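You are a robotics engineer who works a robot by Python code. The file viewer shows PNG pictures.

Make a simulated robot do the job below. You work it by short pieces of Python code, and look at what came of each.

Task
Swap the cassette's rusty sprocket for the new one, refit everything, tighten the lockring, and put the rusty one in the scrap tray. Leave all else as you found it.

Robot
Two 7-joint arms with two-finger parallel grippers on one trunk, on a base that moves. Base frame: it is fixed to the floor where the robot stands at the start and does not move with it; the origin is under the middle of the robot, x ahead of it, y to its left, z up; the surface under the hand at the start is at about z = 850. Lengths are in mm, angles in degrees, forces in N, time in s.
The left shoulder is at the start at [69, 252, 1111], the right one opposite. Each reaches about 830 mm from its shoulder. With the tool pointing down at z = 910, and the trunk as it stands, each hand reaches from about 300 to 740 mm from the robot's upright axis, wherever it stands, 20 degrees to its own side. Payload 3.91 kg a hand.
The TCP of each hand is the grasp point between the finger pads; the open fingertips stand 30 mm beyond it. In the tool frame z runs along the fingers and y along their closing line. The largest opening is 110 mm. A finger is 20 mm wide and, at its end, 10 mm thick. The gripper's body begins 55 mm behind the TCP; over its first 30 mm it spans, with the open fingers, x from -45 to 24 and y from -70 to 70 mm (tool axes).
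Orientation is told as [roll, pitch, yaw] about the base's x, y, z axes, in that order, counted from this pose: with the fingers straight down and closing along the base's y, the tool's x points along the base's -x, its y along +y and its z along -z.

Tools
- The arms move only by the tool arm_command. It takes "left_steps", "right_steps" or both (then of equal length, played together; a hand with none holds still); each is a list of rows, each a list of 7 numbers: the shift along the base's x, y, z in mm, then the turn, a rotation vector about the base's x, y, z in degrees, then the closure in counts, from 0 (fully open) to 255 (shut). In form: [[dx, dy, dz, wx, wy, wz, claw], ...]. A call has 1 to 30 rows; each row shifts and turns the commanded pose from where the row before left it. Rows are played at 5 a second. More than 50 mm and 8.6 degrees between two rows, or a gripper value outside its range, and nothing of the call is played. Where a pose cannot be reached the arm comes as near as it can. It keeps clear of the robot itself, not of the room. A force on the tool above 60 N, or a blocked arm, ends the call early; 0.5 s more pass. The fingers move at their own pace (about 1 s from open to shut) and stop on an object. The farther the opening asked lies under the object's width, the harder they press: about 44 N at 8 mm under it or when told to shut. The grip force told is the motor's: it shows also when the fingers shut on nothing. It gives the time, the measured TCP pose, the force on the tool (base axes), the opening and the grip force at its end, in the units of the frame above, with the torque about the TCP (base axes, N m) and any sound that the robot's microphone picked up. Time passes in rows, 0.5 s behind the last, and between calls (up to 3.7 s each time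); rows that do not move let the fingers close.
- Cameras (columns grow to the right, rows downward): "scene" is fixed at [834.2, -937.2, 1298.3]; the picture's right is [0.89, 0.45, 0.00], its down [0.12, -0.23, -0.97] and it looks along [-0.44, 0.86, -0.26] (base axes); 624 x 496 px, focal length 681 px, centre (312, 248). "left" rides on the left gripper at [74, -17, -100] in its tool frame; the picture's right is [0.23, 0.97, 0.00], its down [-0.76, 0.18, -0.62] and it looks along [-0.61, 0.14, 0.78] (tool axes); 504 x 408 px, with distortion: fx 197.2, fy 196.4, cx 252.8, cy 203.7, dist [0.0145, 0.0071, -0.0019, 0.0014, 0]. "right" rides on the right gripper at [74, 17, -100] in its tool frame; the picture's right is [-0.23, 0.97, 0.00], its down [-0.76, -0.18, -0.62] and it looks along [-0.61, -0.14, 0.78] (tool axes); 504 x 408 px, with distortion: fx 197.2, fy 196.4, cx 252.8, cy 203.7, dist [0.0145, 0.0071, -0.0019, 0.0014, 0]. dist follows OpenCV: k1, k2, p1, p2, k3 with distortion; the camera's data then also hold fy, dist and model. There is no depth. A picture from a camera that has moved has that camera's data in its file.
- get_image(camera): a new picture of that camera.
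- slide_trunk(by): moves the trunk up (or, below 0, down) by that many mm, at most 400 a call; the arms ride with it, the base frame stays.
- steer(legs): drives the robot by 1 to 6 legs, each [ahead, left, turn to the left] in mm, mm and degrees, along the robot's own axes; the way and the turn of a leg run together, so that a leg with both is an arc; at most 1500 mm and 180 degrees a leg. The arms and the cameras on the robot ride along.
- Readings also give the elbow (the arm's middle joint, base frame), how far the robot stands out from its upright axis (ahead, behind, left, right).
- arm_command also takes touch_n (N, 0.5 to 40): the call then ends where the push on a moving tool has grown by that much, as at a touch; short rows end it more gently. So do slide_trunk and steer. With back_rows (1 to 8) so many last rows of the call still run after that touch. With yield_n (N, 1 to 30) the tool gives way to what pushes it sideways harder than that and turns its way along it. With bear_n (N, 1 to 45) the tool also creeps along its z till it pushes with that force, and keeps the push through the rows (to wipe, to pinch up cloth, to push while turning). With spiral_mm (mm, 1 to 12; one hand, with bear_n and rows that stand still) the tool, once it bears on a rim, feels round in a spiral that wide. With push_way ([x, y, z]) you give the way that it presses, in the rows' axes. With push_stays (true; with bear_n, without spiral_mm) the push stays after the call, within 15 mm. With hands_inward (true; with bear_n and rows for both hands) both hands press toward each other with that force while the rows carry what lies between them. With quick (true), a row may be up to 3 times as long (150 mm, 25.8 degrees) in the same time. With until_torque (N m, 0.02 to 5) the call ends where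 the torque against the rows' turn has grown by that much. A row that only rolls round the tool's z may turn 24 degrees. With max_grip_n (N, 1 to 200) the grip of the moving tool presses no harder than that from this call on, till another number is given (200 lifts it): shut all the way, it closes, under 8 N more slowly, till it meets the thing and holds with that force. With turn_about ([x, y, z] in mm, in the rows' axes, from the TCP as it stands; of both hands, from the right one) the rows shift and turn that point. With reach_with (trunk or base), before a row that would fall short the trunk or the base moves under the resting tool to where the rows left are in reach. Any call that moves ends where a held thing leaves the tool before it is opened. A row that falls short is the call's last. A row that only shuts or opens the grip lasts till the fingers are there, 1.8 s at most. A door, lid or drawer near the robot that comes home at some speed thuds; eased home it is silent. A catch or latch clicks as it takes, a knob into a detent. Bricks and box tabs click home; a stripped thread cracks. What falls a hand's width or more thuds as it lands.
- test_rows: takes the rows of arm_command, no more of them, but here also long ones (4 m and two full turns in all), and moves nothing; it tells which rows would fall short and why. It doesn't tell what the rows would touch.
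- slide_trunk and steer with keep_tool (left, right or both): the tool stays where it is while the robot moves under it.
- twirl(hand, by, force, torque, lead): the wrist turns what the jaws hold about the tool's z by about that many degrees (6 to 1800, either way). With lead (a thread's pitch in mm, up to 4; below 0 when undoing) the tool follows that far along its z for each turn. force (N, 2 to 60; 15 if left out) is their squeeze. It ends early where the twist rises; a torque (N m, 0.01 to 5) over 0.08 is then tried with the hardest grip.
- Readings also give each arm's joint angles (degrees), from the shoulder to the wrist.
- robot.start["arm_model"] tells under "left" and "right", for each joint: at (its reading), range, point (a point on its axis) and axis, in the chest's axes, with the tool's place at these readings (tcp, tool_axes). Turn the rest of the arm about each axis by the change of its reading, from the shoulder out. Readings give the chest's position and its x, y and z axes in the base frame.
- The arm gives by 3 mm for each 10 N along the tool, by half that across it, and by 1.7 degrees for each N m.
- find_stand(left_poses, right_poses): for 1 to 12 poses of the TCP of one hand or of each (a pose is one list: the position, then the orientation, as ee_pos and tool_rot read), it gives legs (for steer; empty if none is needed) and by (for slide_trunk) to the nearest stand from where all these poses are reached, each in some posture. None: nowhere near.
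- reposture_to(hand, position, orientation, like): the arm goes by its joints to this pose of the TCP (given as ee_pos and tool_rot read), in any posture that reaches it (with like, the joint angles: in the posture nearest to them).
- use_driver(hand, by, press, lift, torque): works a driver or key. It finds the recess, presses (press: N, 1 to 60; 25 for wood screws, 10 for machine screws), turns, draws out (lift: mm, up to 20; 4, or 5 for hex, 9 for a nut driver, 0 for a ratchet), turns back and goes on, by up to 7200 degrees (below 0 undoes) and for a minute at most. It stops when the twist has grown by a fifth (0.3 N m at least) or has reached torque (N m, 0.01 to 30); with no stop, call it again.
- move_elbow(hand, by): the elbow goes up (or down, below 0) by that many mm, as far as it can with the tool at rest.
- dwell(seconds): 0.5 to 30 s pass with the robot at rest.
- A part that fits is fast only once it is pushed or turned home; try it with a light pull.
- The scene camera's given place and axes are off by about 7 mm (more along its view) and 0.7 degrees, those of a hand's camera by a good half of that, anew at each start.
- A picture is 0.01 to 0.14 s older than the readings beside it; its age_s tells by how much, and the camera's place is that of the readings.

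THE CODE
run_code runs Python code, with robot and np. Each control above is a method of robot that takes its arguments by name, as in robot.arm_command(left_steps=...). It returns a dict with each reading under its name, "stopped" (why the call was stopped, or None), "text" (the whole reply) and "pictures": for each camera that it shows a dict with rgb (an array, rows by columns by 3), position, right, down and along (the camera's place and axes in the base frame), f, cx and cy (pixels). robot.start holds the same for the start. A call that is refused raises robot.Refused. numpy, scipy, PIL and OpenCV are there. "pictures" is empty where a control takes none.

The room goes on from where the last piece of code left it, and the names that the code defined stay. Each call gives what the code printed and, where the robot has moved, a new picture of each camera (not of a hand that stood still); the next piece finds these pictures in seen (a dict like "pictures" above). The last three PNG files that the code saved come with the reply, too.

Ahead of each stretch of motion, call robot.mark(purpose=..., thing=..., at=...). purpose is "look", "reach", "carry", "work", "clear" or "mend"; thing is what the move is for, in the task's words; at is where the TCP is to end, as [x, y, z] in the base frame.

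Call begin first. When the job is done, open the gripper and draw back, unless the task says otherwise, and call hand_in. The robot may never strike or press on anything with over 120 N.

Request:
begin()

```text
The code runs in /workdir/runs/start0.
time: 0.0
left_ee_pos: [462.6, 238.9, 1226.7]
left_tool_rot: [0.0, 0.1, 0.1]
left_ft_force: [-0.3, 0.1, -0.1]
left_moment: [-0.02, 0.0, -0.01]
left_gripper_width: 110.1
left_grip_force: 0.1
left_joint angles: [155.3, 40.7, -87.8, 88.9, 119.1, -115.2, 55.3]
left_elbow: [288.2, 444.3, 1272.2]
right_ee_pos: [406.6, -144.8, 1167.9]
right_tool_rot: [0.0, 0.0, 0.0]
right_ft_force: [0.1, 0.2, -0.4]
right_moment: [-0.02, 0.01, 0.0]
right_gripper_width: 109.9
right_grip_force: 0.1
right_joint angles: [137.5, 33.3, -67.7, 106.4, -63.6, 115.2, -97.8]
right_elbow: [347.3, -412.5, 1214.7]
trunk travel left (down, up): [-375.0, 139.0]
robot x, y, heading: [3.3, 4.2, 0.1]
stands out: [515.0, 300.0, 515.0, 483.0]
chest position: [51.3, -1.7, 1120.0]
chest axes: [[0.8749, 0.0, -0.4843], [0.0, 1.0, 0.0], [0.4843, 0.0, 0.8749]]
at 0 s; pictures: scene, right, left
```

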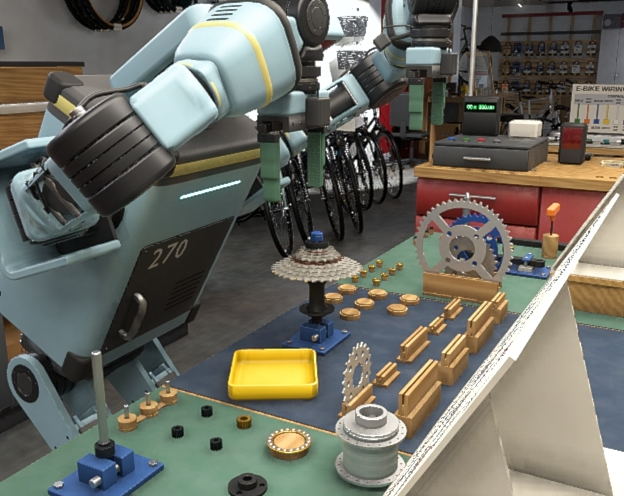

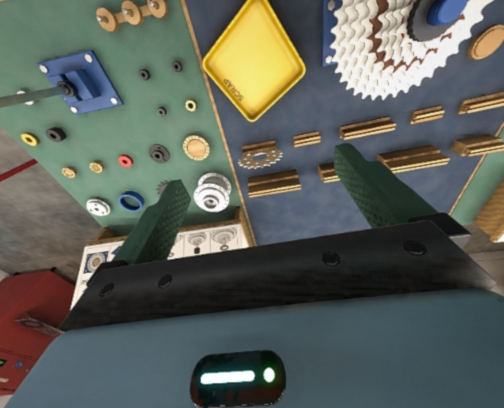

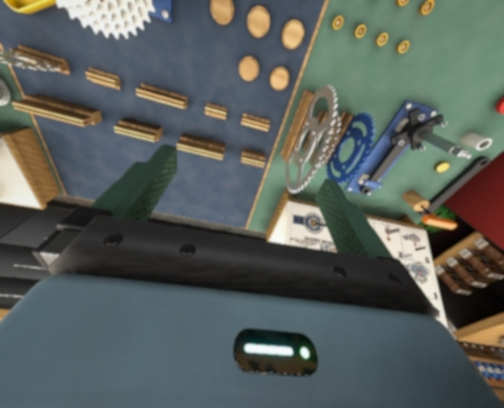

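```python
import cv2, numpy as np
from PIL import Image
print(robot.start.keys())
P0=robot.start['pictures']
for k,p in P0.items():
    print(k,{a:(b if a!='rgb' else b.shape) for a,b in p.items()})
print(robot.start['arm_model'])
def crop(p,x0,y0,x1,y1,s,name):
    im=p['rgb'][y0:y1,x0:x1]
    im=cv2.resize(im,None,fx=s,fy=s,interpolation=cv2.INTER_CUBIC)
    Image.fromarray(im).save(name)
crop(P0['scene'],250,210,400,370,7,'a.png')
crop(P0['scene'],200,180,560,496,3,'b.png')
crop(P0['right'],0,0,504,260,3,'c.png')
```

```text
dict_keys(['stopped', 'text', 'time', 'left_ee_pos', 'left_tool_rot', 'left_ft_force', 'left_moment', 'left_gripper_width', 'left_grip_force', 'left_joint angles', 'left_elbow', 'right_ee_pos', 'right_tool_rot', 'right_ft_force', 'right_moment', 'right_gripper_width', 'right_grip_force', 'right_joint angles', 'right_elbow', 'trunk travel left (down, up)', 'robot x, y, heading', 'stands out', 'chest position', 'chest axes', 'pictures', 'arm_model'])
scene {'position': array([ 834.2, -937.2, 1298.3]), 'right': array([0.8913, 0.4534, 0.    ]), 'down': array([ 0.1163, -0.2286, -0.9665]), 'along': array([-0.4383,  0.8615, -0.2565]), 'f': 681.4, 'cx': 312.0, 'cy': 248.0, 'age_s': 0.031, 'rgb': (496, 624, 3)}
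right {'position': array([ 334.3, -128.2, 1268.1]), 'right': array([ 2.253e-01,  9.744e-01, -2.000e-04]), 'down': array([ 0.7619, -0.176 ,  0.6235]), 'along': array([ 0.6074, -0.1406, -0.7819]), 'f': 197.2, 'cx': 252.8, 'cy': 203.7, 'fy': 196.4, 'dist': array([ 0.0145,  0.0071, -0.0019,  0.0014,  0.    ]), 'model': 'radial', 'age_s': 0.026, 'rgb': (408, 504, 3)}
left {'position': array([ 389.1,  217.7, 1326.5]), 'right': array([-2.280e-01,  9.737e-01,  3.000e-04]), 'down': array([0.7611, 0.178 , 0.6236]), 'along': array([ 0.6072,  0.1423, -0.7817]), 'f': 197.2, 'cx': 252.8, 'cy': 203.7, 'fy': 196.4, 'dist': array([ 0.0145,  0.0071, -0.0019,  0.0014,  0.    ]), 'model': 'radial', 'age_s': 0.026, 'rgb': (408, 504, 3)}
{'left': {'at': [155.26, 40.71, -87.82, 88.87, 119.11, -115.17, 55.33], 'range': [[-66.0, 170.0], [-23.0, 147.0], [-147.0, 147.0], [2.0, 144.0], [-164.0, 164.0], [-115.0, 115.0], [-172.0, 172.0]], 'point': [[20.0, 182.0, 0.0], [20.0, 252.0, 0.0], [51.7, 317.1, 68.7], [132.7, 446.3, 247.3], [166.1, 393.2, 328.7], [217.2, 237.7, 458.5], [243.8, 237.7, 410.4]], 'axis': [[0.0, -1.0, 0.0], [-0.9082, 0.0, 0.4185], [-0.3172, -0.6522, -0.6884], [0.9179, -0.0288, -0.3957], [-0.2445, 0.7444, -0.6213], [-0.7196, -0.5688, -0.3984], [-0.4843, -0.0001, 0.8749]], 'slides': [False, False, False, False, False, False, False], 'tcp': [309.2, 237.7, 292.3], 'tool_axes': [[-0.8749, 0.0, -0.4843], [0.0, 1.0, 0.0001], [0.4843, 0.0001, -0.8749]]}, 'right': {'at': [137.54, 33.27, -67.7, 106.36, -63.6, 115.16, -97.78], 'range': [[-66.0, 170.0], [-23.0, 147.0], [-147.0, 147.0], [2.0, 144.0], [-164.0, 164.0], [-115.0, 115.0], [-172.0, 172.0]], 'point': [[20.0, -182.0, 0.0], [20.0, -252.0, 0.0], [76.4, -306.8, 61.6], [209.7, -411.4, 224.2], [216.8, -332.5, 289.7], [196.2, -145.1, 379.8],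 [222.8, -145.1, 331.6]], 'axis': [[0.0, -1.0, 0.0], [0.7377, 0.0, -0.6751], [0.5644, -0.5486, 0.6168], [-0.8231, -0.3172, 0.4711], [-0.0988, 0.8968, 0.4313], [-0.8669, 0.1353, -0.4798], [0.4842, 0.0, -0.8749]], 'slides': [False, False, False, False, False, False, False], 'tcp': [288.2, -145.1, 213.5], 'tool_axes': [[-0.8749, 0.0, -0.4842], [0.0, 1.0, 0.0], [0.4842, 0.0, -0.8749]]}}
at 0 s; pictures: a.png, b.png, c.png
```

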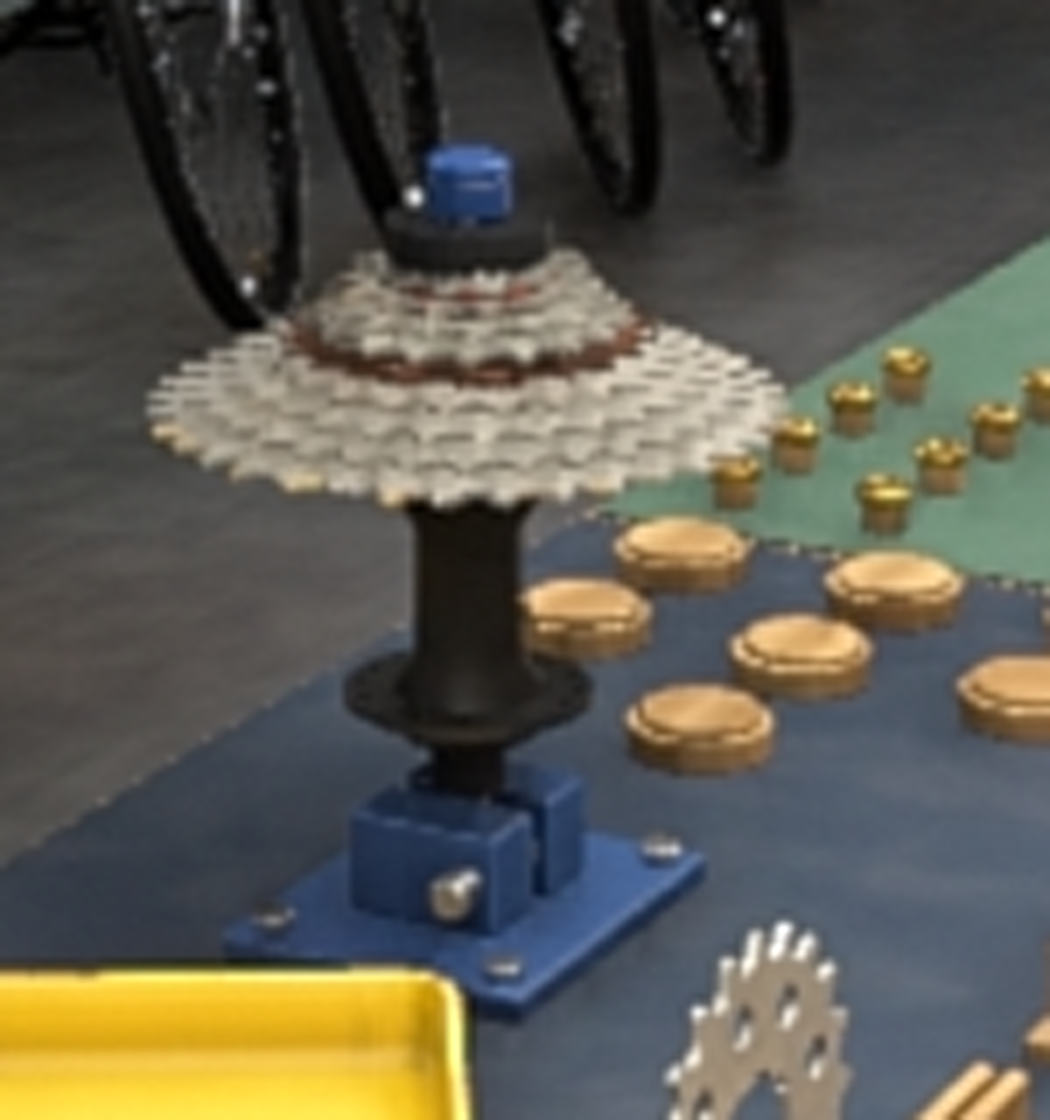

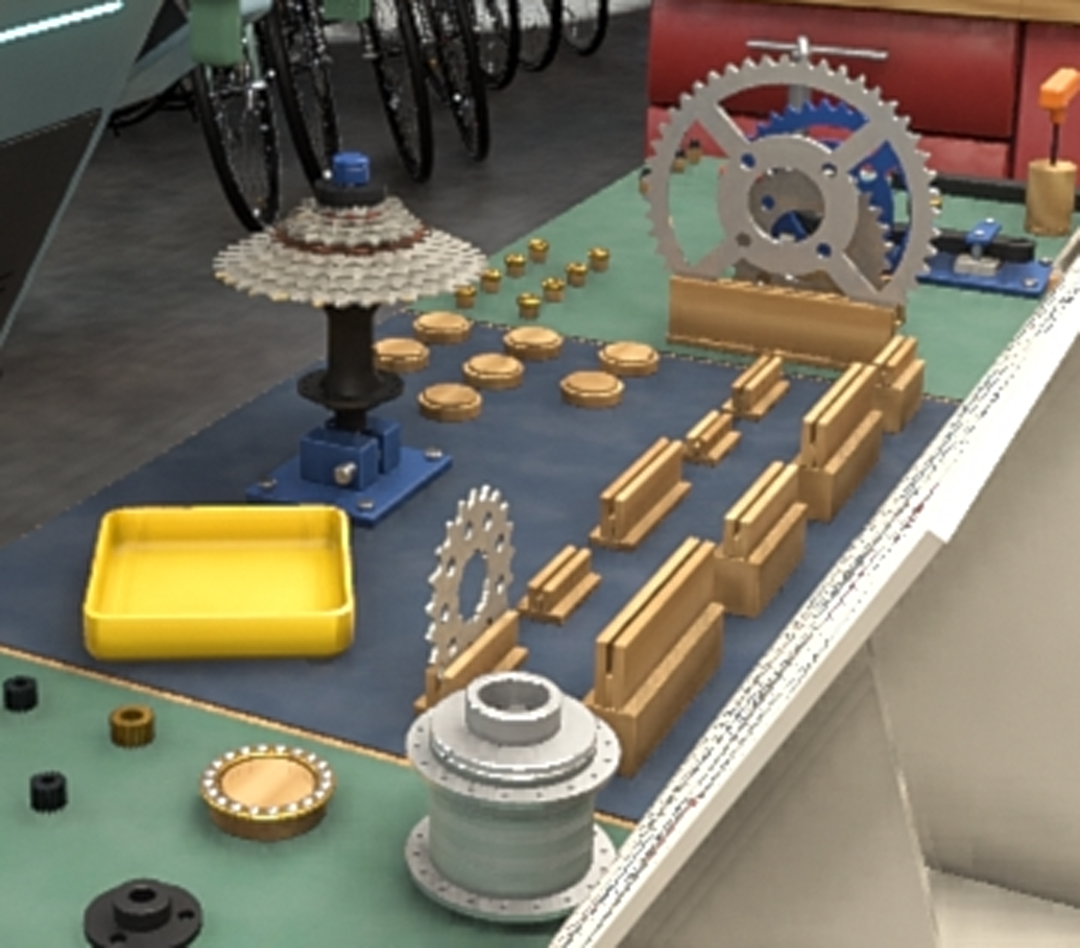

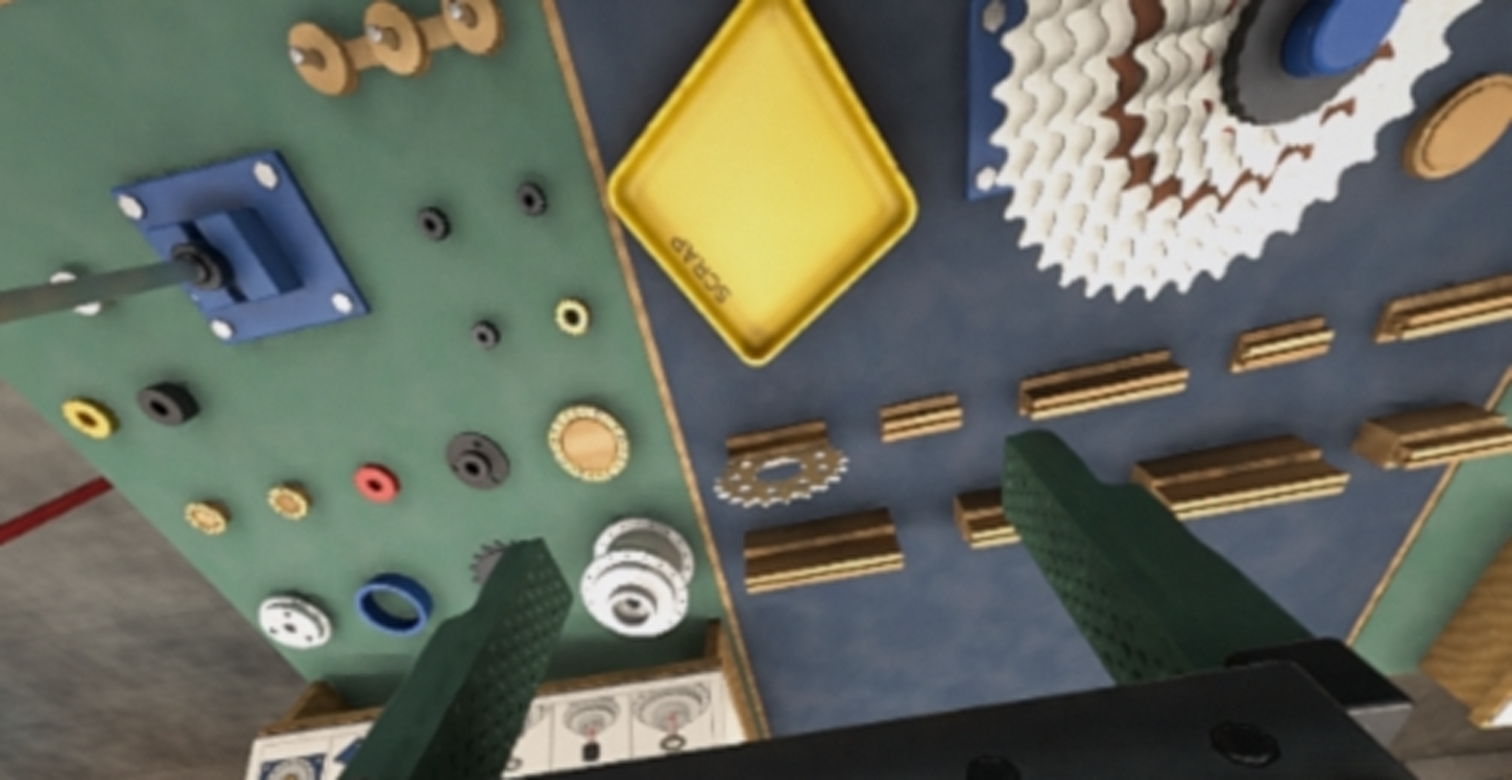

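```python
from scipy.spatial.transform import Rotation as Rot
from scipy.optimize import least_squares
def Kd(p):
    K=np.array([[p['f'],0,p['cx']],[0,p.get('fy',p['f']),p['cy']],[0,0,1.]])
    d=np.array(p.get('dist',np.zeros(5)),float)
    return K,d
def Rc(p):
    R=np.array([p['right'],p['down'],p['along']],float)
    U,_,Vt=np.linalg.svd(R); return U@Vt
def proj(p,X):
    X=np.atleast_2d(np.array(X,float)); K,d=Kd(p)
    Y=(X-p['position'])@Rc(p).T
    uv,_=cv2.projectPoints(Y.reshape(-1,1,3),np.zeros(3),np.zeros(3),K,d)
    return uv.reshape(-1,2)
def ray(p,u,v):
    K,d=Kd(p)
    n=cv2.undistortPoints(np.array([[[u,v]]],float),K,d).ravel()
    r=Rc(p).T@np.array([n[0],n[1],1]); return r/np.linalg.norm(r)
def onz(p,u,v,z):
    r=ray(p,u,v); return p['position']+r*(z-p['position'][2])/r[2]
def tri(*obs):
    A=np.zeros((3,3));b=np.zeros(3)
    for p,u,v in obs:
        r=ray(p,u,v);M=np.eye(3)-np.outer(r,r);A+=M;b+=M@p['position']
    X=np.linalg.solve(A,b)
    return X.round(1),[ (proj(p,X)[0]-[u,v]).round(1) for p,u,v in obs]
def ortho(p,z,x0,x1,y0,y1,s,name=None,grid=50):
    # picture up = +x, left = +y
    xs=np.arange(x1,x0,-1/s); ys=np.arange(y1,y0,-1/s)
    XX,YY=np.meshgrid(xs,ys,indexing='ij')
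    W=np.stack([XX.ravel(),YY.ravel(),np.full(XX.size,z)],1)
    uv=proj(p,W).astype(np.float32)
    dep=(W-p['position'])@Rc(p)[2]
    uv[dep<5]=-10
    im=cv2.remap(p['rgb'],uv[:,0].reshape(XX.shape),uv[:,1].reshape(XX.shape),cv2.INTER_CUBIC)
    im=np.ascontiguousarray(im)
    if grid:
        for x in np.arange(np.ceil(x0/grid)*grid,x1,grid):
            r=int((x1-x)*s); cv2.line(im,(0,r),(12,r),(255,0,0),1); cv2.putText(im,str(int(x)),(14,r+4),0,0.4,(255,0,0),1)
            for y in np.arange(np.ceil(y0/grid)*grid,y1,grid):
                c=int((y1-y)*s); cv2.drawMarker(im,(c,r),(255,0,0),0,6,1)
        for y in np.arange(np.ceil(y0/grid)*grid,y1,grid):
            c=int((y1-y)*s); cv2.putText(im,str(int(y)),(c-12,12),0,0.4,(255,0,0),1)
    if name: Image.fromarray(im).save(name)
    return im
ortho(P0['right'],850,280,800,-350,400,1.8,'a.png')
ortho(P0['left'],850,280,800,-350,400,1.8,'b.png')
crop(P0['left'],0,0,504,300,3,'c.png')
print(tri((P0['scene'],250+470/7,210+155/7),(P0['right'],1355/3,10/3)))
```

```text
(array([ 349.7,   32.1, 1037.3]), [array([-0.4,  0.2]), array([0.5, 0.8])])
at 0 s; pictures: a.png, b.png, c.png
```

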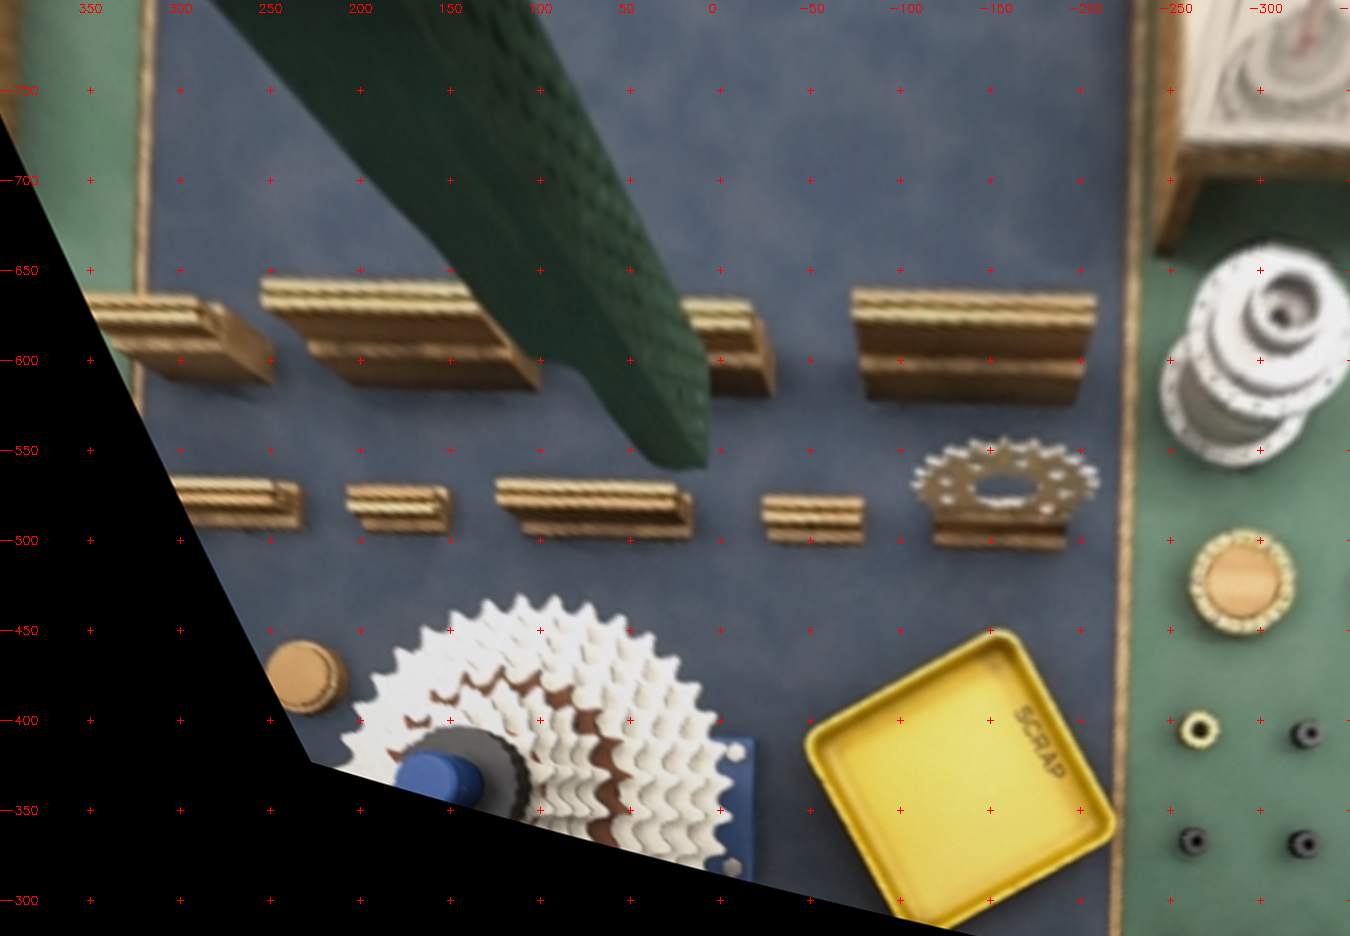

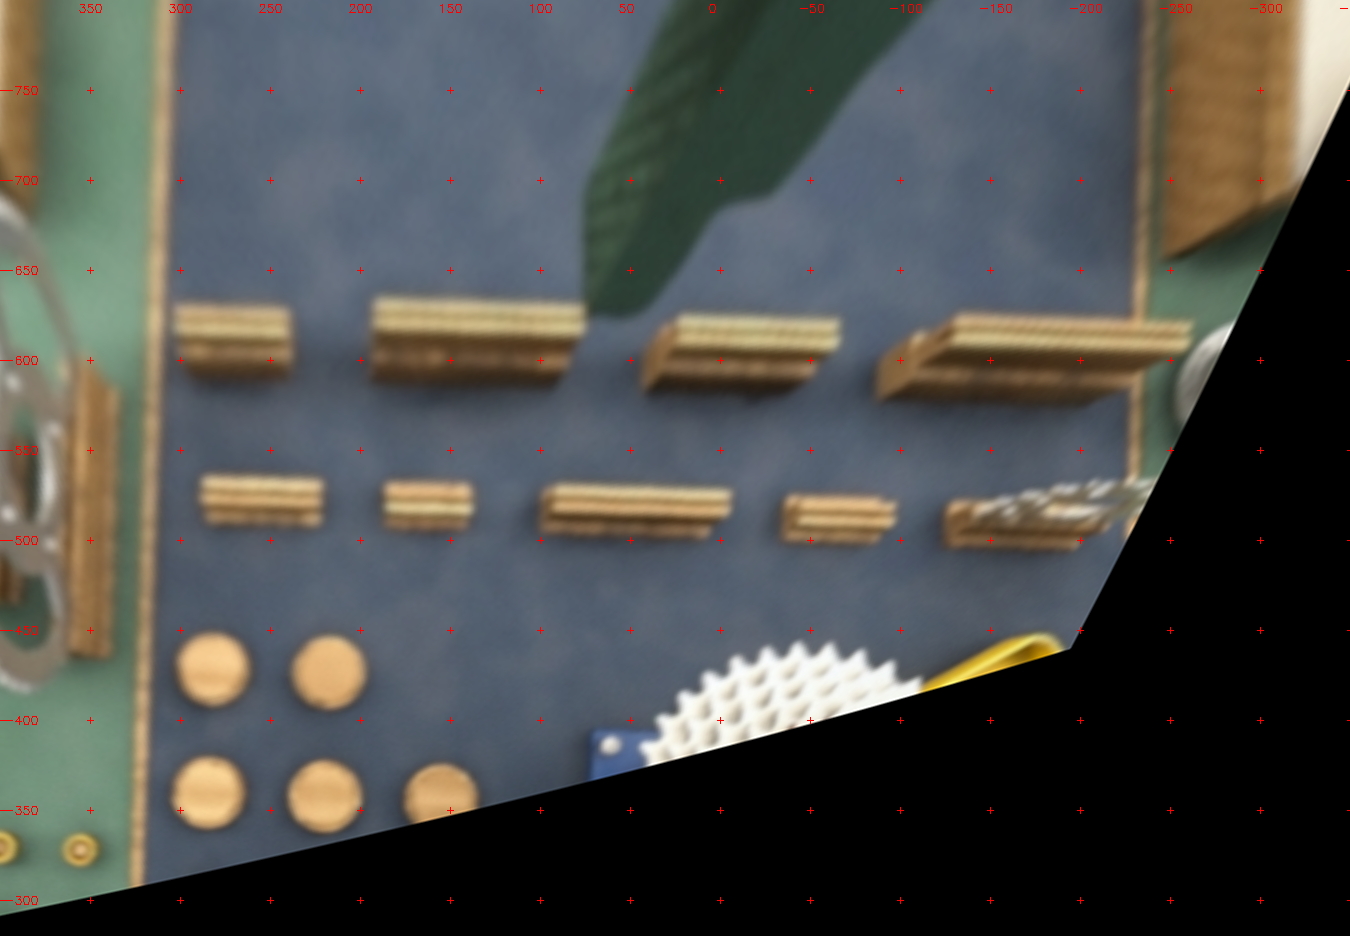

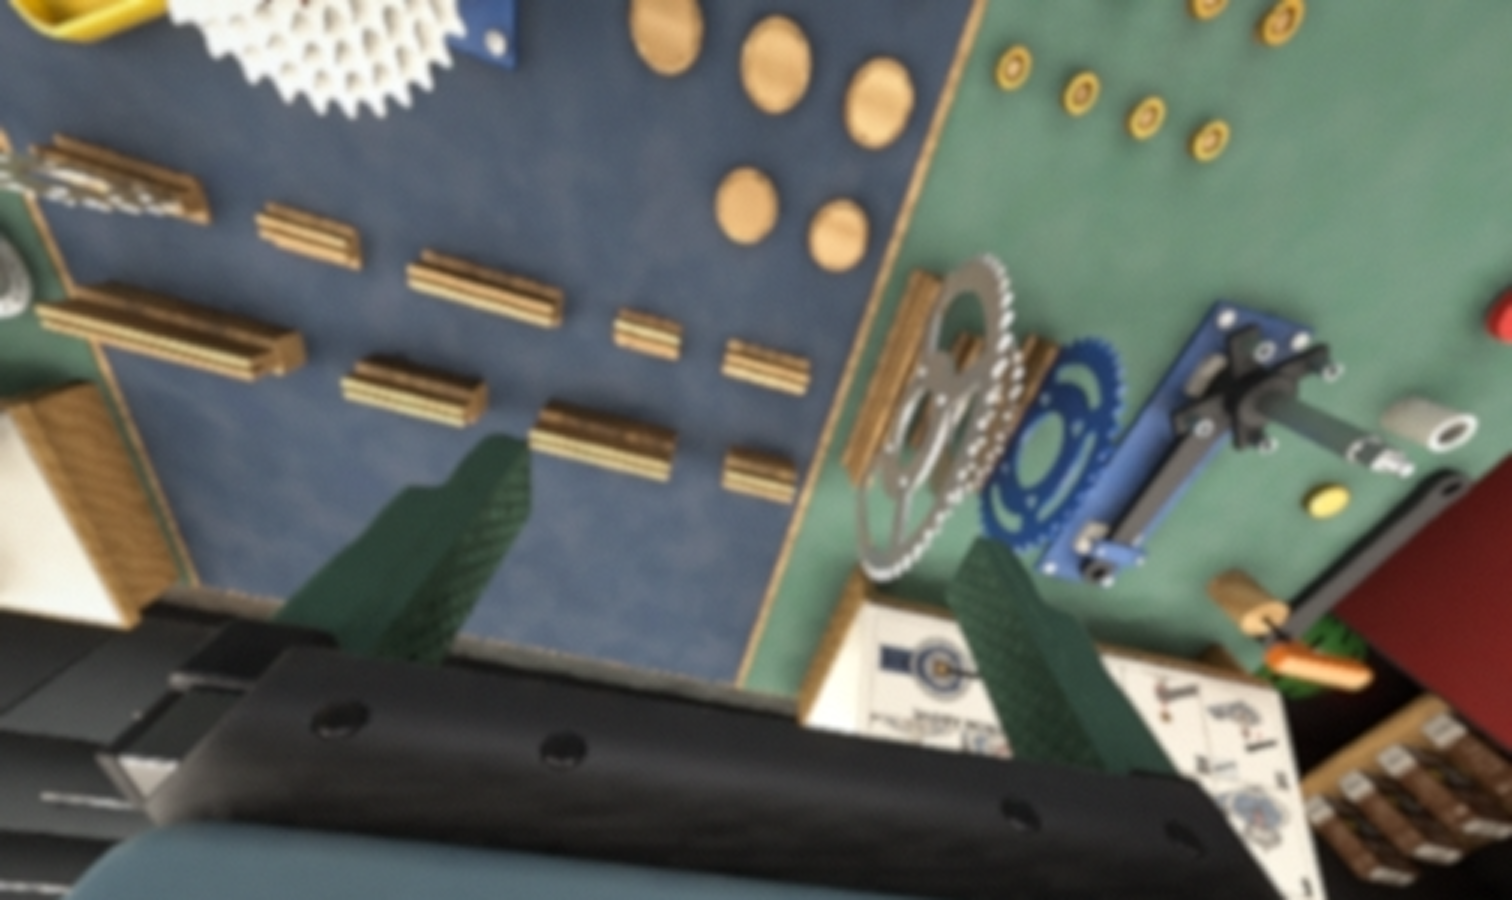

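```python
R0=np.array([[-1,0,0],[0,1,0],[0,0,-1.]])  # columns: tool axes in base at rpy 0
def Rt(rpy): return Rot.from_euler('xyz',rpy,degrees=True).as_matrix()@R0
def rpy_of(R): return Rot.from_matrix(R@R0.T).as_euler('xyz',degrees=True)
AM=robot.start['arm_model']
def fk(hand,q,cp,ca,pts=False):
    m=AM[hand]; R=np.eye(3); t=np.zeros(3); P=[]
    for i in range(7):
        p=np.array(m['point'][i]); a=np.array(m['axis'][i]); a=a/np.linalg.norm(a)
        P.append(R@p+t)
        Ri=Rot.from_rotvec(a*np.radians(q[i]-m['at'][i])).as_matrix()
        t=t+R@(p-Ri@p); R=R@Ri
    C=np.array(ca).T
    pos=C@(R@np.array(m['tcp'])+t)+cp
    Rm=C@R@np.array(m['tool_axes']).T
    if pts: return pos,Rm,[C@p+cp for p in P]
    return pos,Rm
S=robot.start
for h in ['left','right']:
    pos,Rm,P=fk(h,S[h+'_joint angles'],np.array(S['chest position']),S['chest axes'],True)
    print(pos.round(1),rpy_of(Rm).round(1)); print(np.round(P))
for dz in [-50,-100,-140]:
    print(robot.test_rows(right_steps=[[-56.6,176,dz,0,0,0,100]])['text'])
print(robot.test_rows(left_steps=[[-112,-208,-120,0,0,0,100],[0,0,-80,0,0,0,100]])['text'])
crop(P0['right'],320,0,504,110,8,'a.png')
crop(P0['scene'],330,330,400,420,10,'b.png')
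crop(P0['right'],225,130,300,185,16,'c.png')
```

```text
[ 463.2  235.9 1226.3] [ 0.  -0.  -0.1]
[[  69.  180. 1110.]
 [  69.  250. 1110.]
 [ 130.  315. 1155.]
 [ 287.  445. 1272.]
 [ 356.  391. 1327.]
 [ 463.  236. 1416.]
 [ 463.  236. 1361.]]
[ 406.8 -147.1 1166.9] [-0.  0.  0.]
[[  69. -184. 1110.]
 [  69. -254. 1110.]
 [ 148. -309. 1137.]
 [ 343. -413. 1214.]
 [ 381. -334. 1268.]
 [ 407. -147. 1357.]
 [ 407. -147. 1302.]]
right hand would fall short: row 1 (row 1: the arm would meet the robot's body; short by 83.0 mm and 0.0 degrees; the last pose is in reach with the trunk moved by 50.0 mm; with reach_with the robot looks for a place from which the rows are in reach)
every row is in reach
every row is in reach
left hand would fall short: row 1, 2 (row 1: the arm would meet the robot's body; short by 116.0 mm and 0.0 degrees; another posture of the arm reaches the last pose; with reach_with the robot looks for a place from which the rows are in reach)
at 0 s; pictures: scene, a.png, b.png, c.png
```

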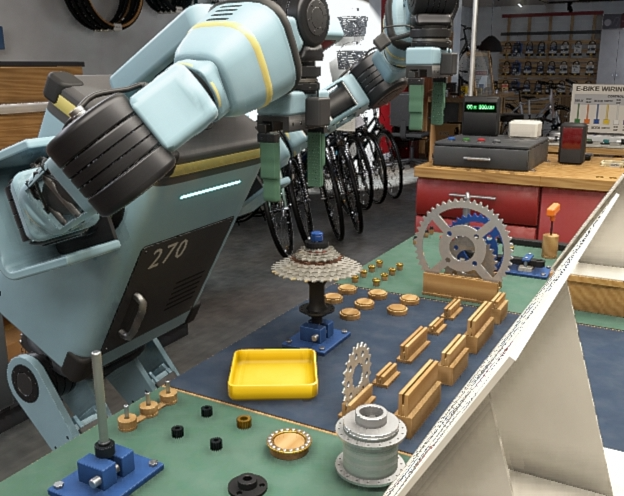

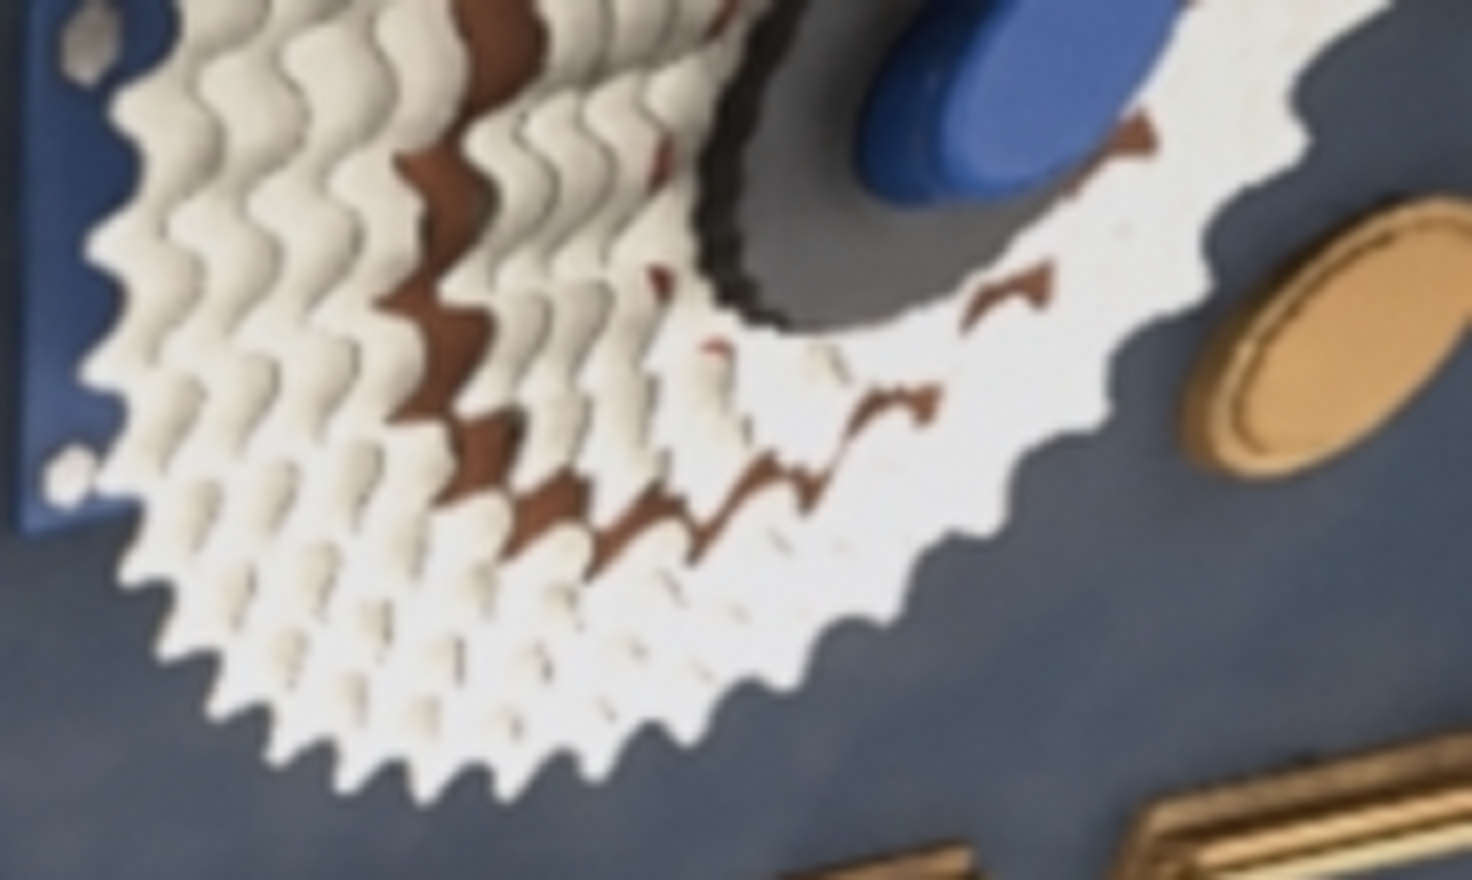

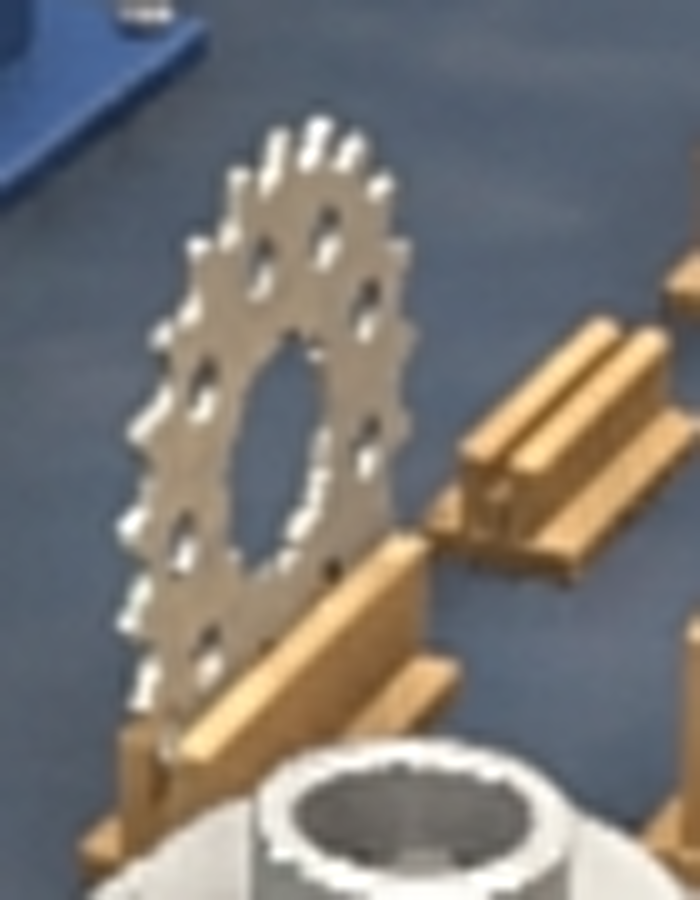

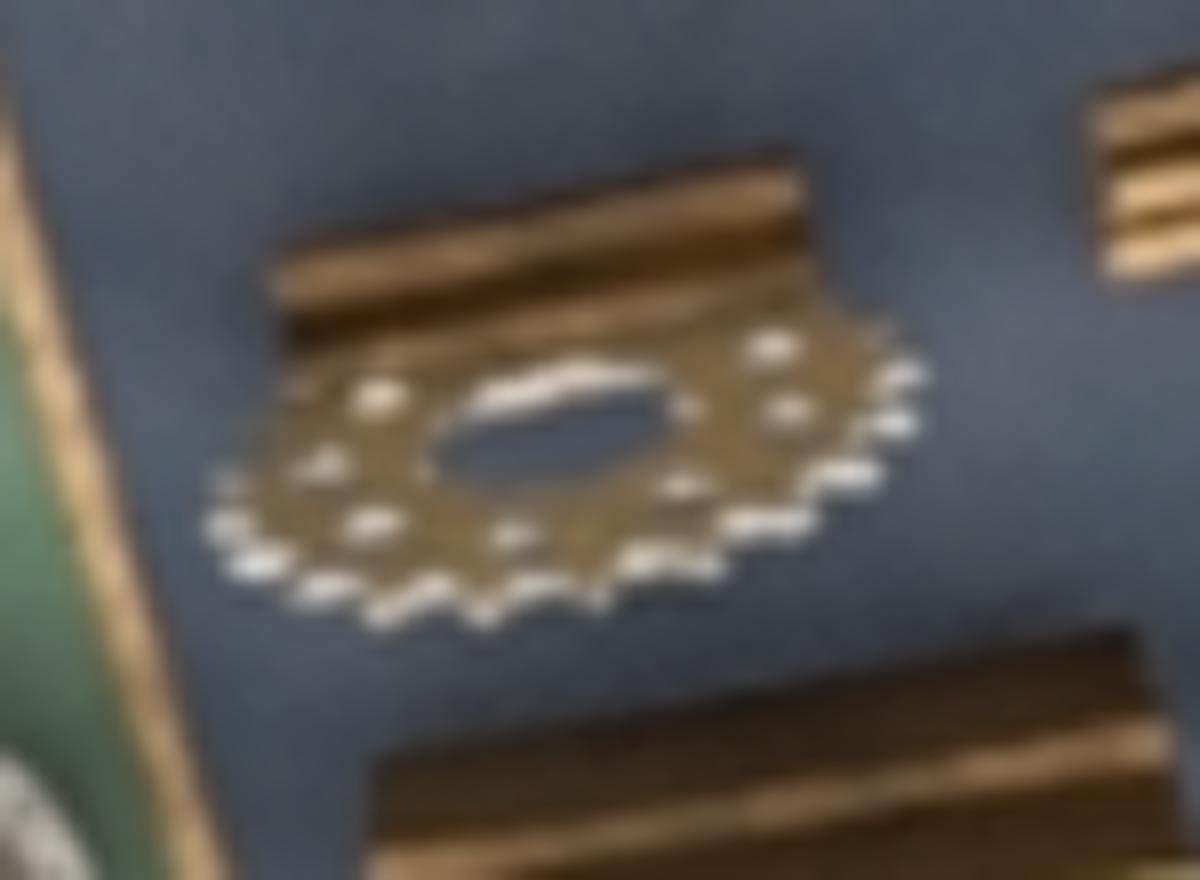

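```python
def fs(**k):
    r=robot.find_stand(**k); return r['text'] if isinstance(r,dict) and 'text' in r else r
for yaw in [0,45,90,135,180,-45,-90]:
    print('R',yaw,fs(right_poses=[[350,31,1130,0,0,yaw],[350,31,1030,0,0,yaw]]))
for yaw in [0,-45,-90,-135,180,45,90]:
    print('L',yaw,fs(left_poses=[[350,31,1130,0,0,yaw],[350,31,1030,0,0,yaw]]))
print(fs(right_poses=[[505,-155,900,0,-45,0],[365,-133,900,0,0,0],[350,31,1040,0,45,-90]]))
# pads from the scene picture
for u,v in [(443,322),(400,350),(532,338),(493,366),(450,397),(629,354),(591,384)]:
    print(onz(P0['scene'],200+u/3,180+v/3,860).round())
```

```text
R 0 legs: []
by: 100.0
R 45 legs: []
by: 100.0
R 90 legs: []
by: 100.0
R 135 legs: []
by: 100.0
R 180 legs: []
by: 100.0
R -45 legs: []
by: 100.0
R -90 legs: []
by: 100.0
L 0 legs: []
by: 100.0
L -45 legs: []
by: 100.0
L -90 legs: []
by: 100.0
L -135 legs: []
by: 100.0
L 180 legs: []
by: 100.0
L 45 legs: []
by: 100.0
L 90 legs: []
by: 100.0
legs: []
by: 0.0
[294. 287. 860.]
[293. 220. 860.]
[361. 282. 860.]
[360. 218. 860.]
[358. 153. 860.]
[430. 281. 860.]
[428. 215. 860.]
at 0 s; pictures: scene
```

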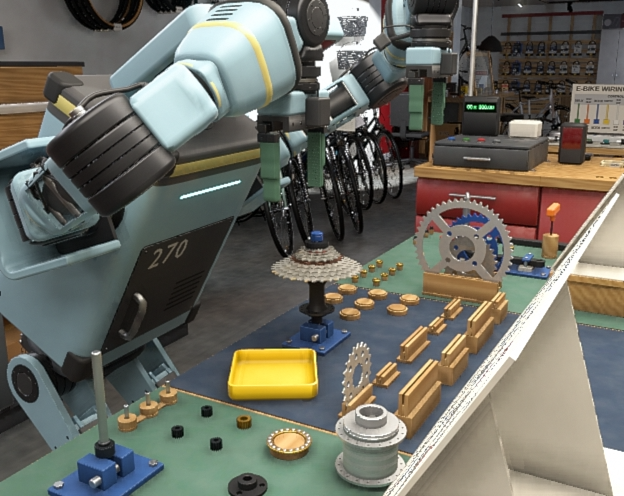

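```python
LAST={}
def upd(r,show=True,hands=('left','right')):
    global LAST
    LAST={**LAST,**{k:v for k,v in r.items() if k!='pictures'}}
    if show: print(r['text'])
    return r
upd(robot.start,False)
robot.mark(purpose='reach',thing='lockring',at=[350,31,1110])
r=upd(robot.slide_trunk(by=110,keep_tool='both'))
```

```text
time: 2.4
left_ee_pos: [463.1, 237.9, 1225.8]
left_tool_rot: [0.0, 0.2, 0.1]
left_ft_force: [0.7, -0.4, -0.4]
left_moment: [0.01, 0.0, 0.0]
left_gripper_width: 110.1
left_grip_force: 0.0
left_joint angles: [132.7, 43.6, -97.6, 95.8, 111.7, -100.0, 52.7]
left_elbow: [256.4, 458.8, 1355.8]
right_ee_pos: [407.2, -145.3, 1166.0]
right_tool_rot: [0.0, 0.1, 0.0]
right_ft_force: [0.2, -0.1, 0.3]
right_moment: [0.01, 0.0, -0.02]
right_gripper_width: 109.9
right_grip_force: 0.1
right_joint angles: [114.1, 36.8, -79.5, 110.8, -76.5, 102.3, -103.9]
right_elbow: [307.0, -428.7, 1284.7]
trunk travel left (down, up): [-485.0, 29.0]
robot x, y, heading: [3.3, 4.2, 0.1]
stands out: [516.0, 280.0, 531.0, 495.0]
chest position: [7.7, 0.1, 1235.8]
chest axes: [[0.9688, 0.0, -0.2478], [0.0, 1.0, 0.0], [0.2478, 0.0, 0.9688]]
at 2 s; pictures: scene
```

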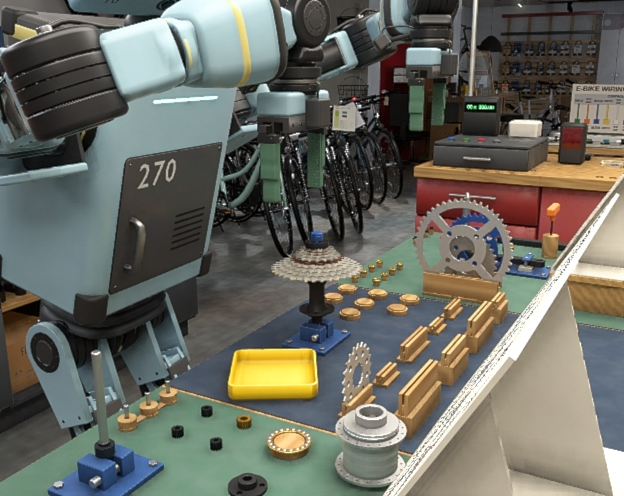

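```python
from scipy.spatial.transform import Slerp
GR={'left':0,'right':0}
def cnt(w): return float(np.clip(255*(1-w/110),0,255))
def pose(h): return np.array(LAST[h+'_ee_pos'],float),Rt(LAST[h+'_tool_rot'])
def plan(h,wps,step=40,ang=8,start=None,g0=None):
    """wps: list of (pos, rpy or R or None, counts or None[, n rows])"""
    p,R=start if start is not None else pose(h); g=GR[h] if g0 is None else g0; rows=[]
    for w in wps:
        p1=p if w[0] is None else np.array(w[0],float)
        R1=R if w[1] is None else (np.array(w[1]) if np.ndim(w[1])==2 else Rt(w[1]))
        g1=g if w[2] is None else w[2]
        rv=Rot.from_matrix(R1@R.T).as_rotvec(degrees=True)
        n=int(max(1,np.ceil(np.linalg.norm(p1-p)/step),np.ceil(np.linalg.norm(rv)/ang)))
        if len(w)>3: n=max(n,w[3])
        for i in range(n):
            rows.append([*((p1-p)/n),*(rv/n),g+(g1-g)*(i+1)/n])
        p,R,g=p1,R1,g1
    return [[float(x) for x in r] for r in rows]
def brief(r,hs=('left','right')):
    print('t',r.get('time'),'stopped:',r.get('stopped'))
    for h in hs:
        print(h,r[h+'_ee_pos'],r[h+'_tool_rot'],'F',r[h+'_ft_force'],'M',r[h+'_moment'],'w',r[h+'_gripper_width'],'gf',r[h+'_grip_force'],'q',r[h+'_joint angles'])
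    known=('time','left_','right_','trunk travel','robot x','stands out','chest ')
    for l in r['text'].split('\n'):
        if not l.startswith(known) or 'mean' in l: print('  >',l)
def send(h,rows,show=True,**k):
    r=robot.arm_command(**{h+'_steps':rows},**k); upd(r,False); GR[h]=rows[-1][6]
    if show: brief(r,(h,))
    return r
def go(h,wps,step=40,ang=8,show=True,**k):
    return send(h,plan(h,wps,step,ang),show,**k)
def test(h,wps,**k):
    return robot.test_rows(**{h+'_steps':plan(h,wps,step=1000,ang=170,**k)})['text']
def pic(c):
    r=robot.get_image(camera=c)
    return r['pictures'][c]
wp=[([365,-10,1135],[0,0,0],cnt(80)),([350,31,1095],[0,0,0],cnt(64))]
print(test('right',wp))
r=go('right',wp)
PA=pic('right'); crop(PA,130,20,380,250,5,'a.png')
```

```text
every row is in reach
t 4.1 stopped: None
right [352.7, 29.0, 1094.4] [0.1, -0.1, -0.1] F [-0.2, 0.2, -1.0] M [0.03, 0.02, 0.0] w 64.2 gf 0.0 q [109.0, 9.7, -86.0, 106.1, -84.0, 93.2, -83.2]
  > right joints allow a turn about the tool's z of: [260.0, -90.0]
at 4 s; pictures: scene, right, a.png
```

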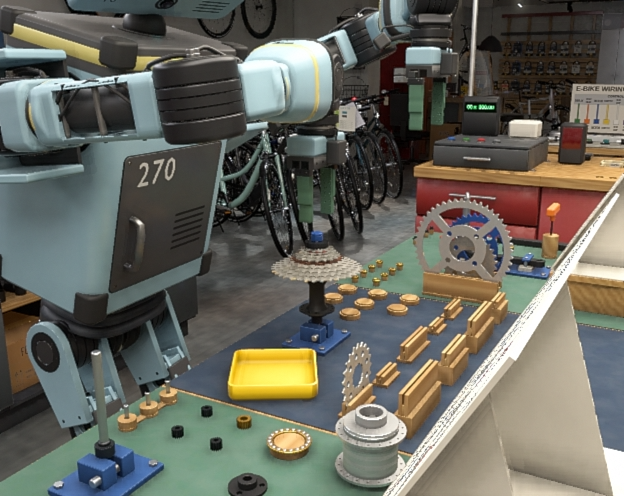

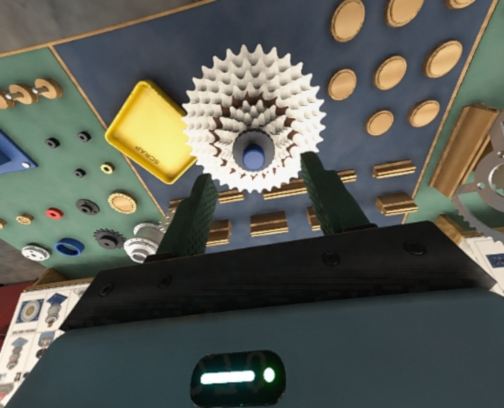

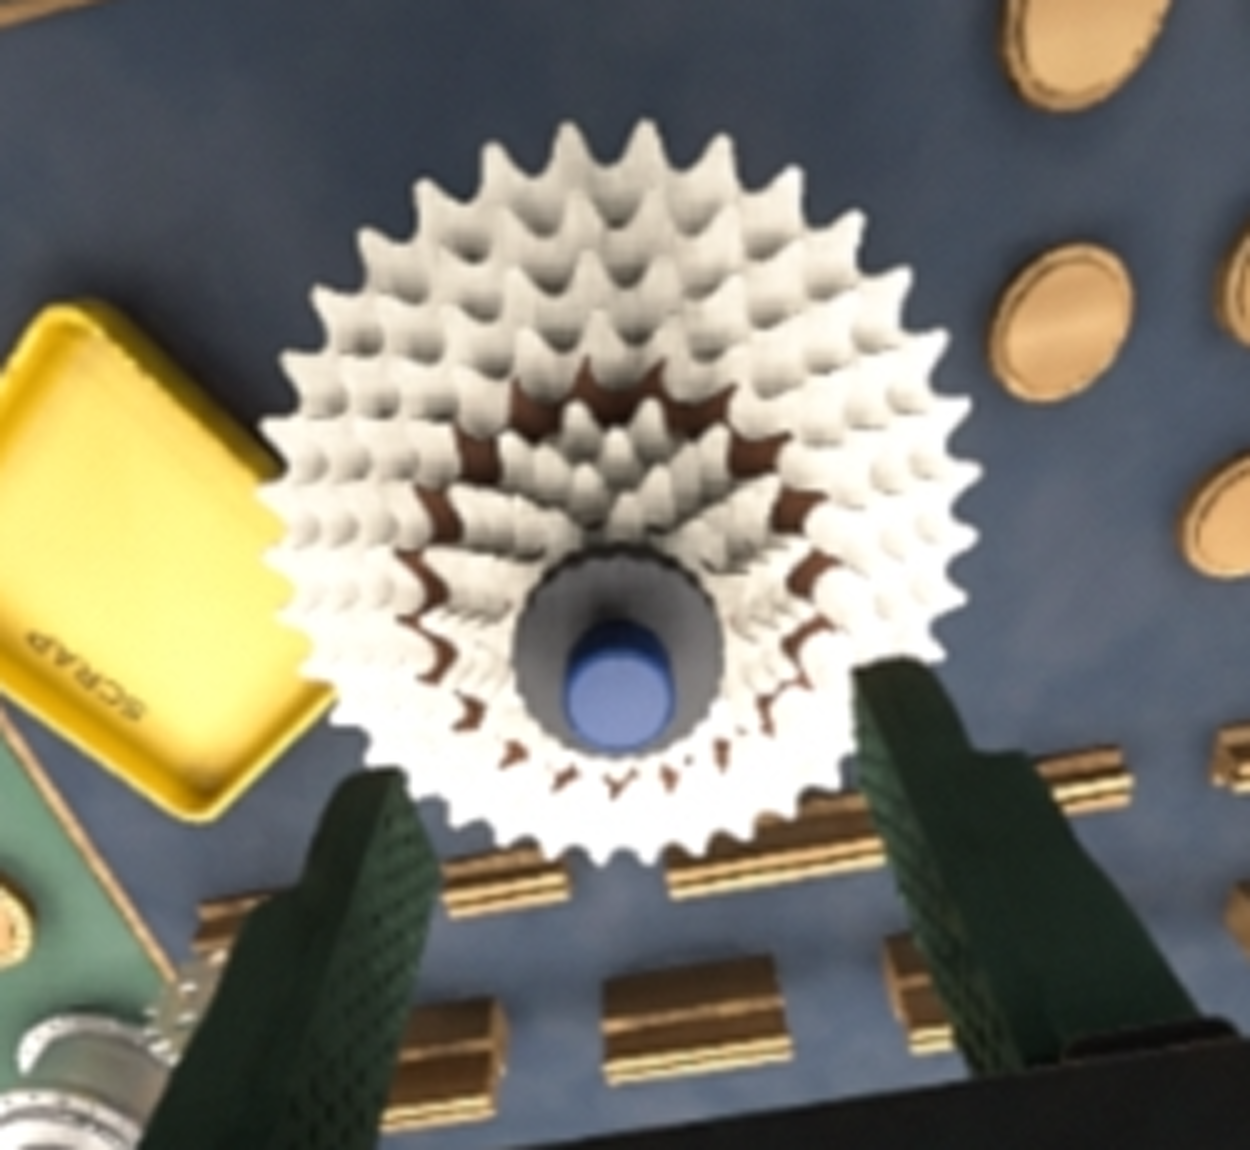

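```python
def avg(c,n=8):
    ps=[]
    for i in range(n):
        r=robot.get_image(camera=c); ps.append(r['pictures'][c])
    p=dict(ps[-1]); p['rgb']=np.mean([q['rgb'].astype(float) for q in ps],0).round().astype(np.uint8)
    p['std']=np.std([q['rgb'].astype(float) for q in ps],0).mean()
    avg.r=r
    return p
PA=avg('right'); print(PA['std'],avg.r['text'],PA['position'])
SA=avg('scene'); print(SA['std'])
def crop(p,x0,y0,x1,y1,s,name=None,gamma=1,pts=None):
    im=p['rgb'][y0:y1,x0:x1]
    im=cv2.resize(im,None,fx=s,fy=s,interpolation=cv2.INTER_LANCZOS4)
    if gamma!=1: im=(255*(im/255.)**gamma).astype(np.uint8)
    im=np.ascontiguousarray(im)
    if pts is not None:
        for u,v in pts: cv2.circle(im,(int(round((u-x0+.5)*s-.5)),int(round((v-y0+.5)*s-.5))),2,(255,0,255),-1)
    if name: Image.fromarray(im).save(name)
    return im
crop(SA,285,222,350,275,20,'a.png',0.7)
crop(PA,205,85,305,185,12,'b.png',0.8)
```

```text
5.553755006669225 taken [ 279.5   45.8 1194.9]
0.6925935608591834
at 4 s; pictures: a.png, b.png
```

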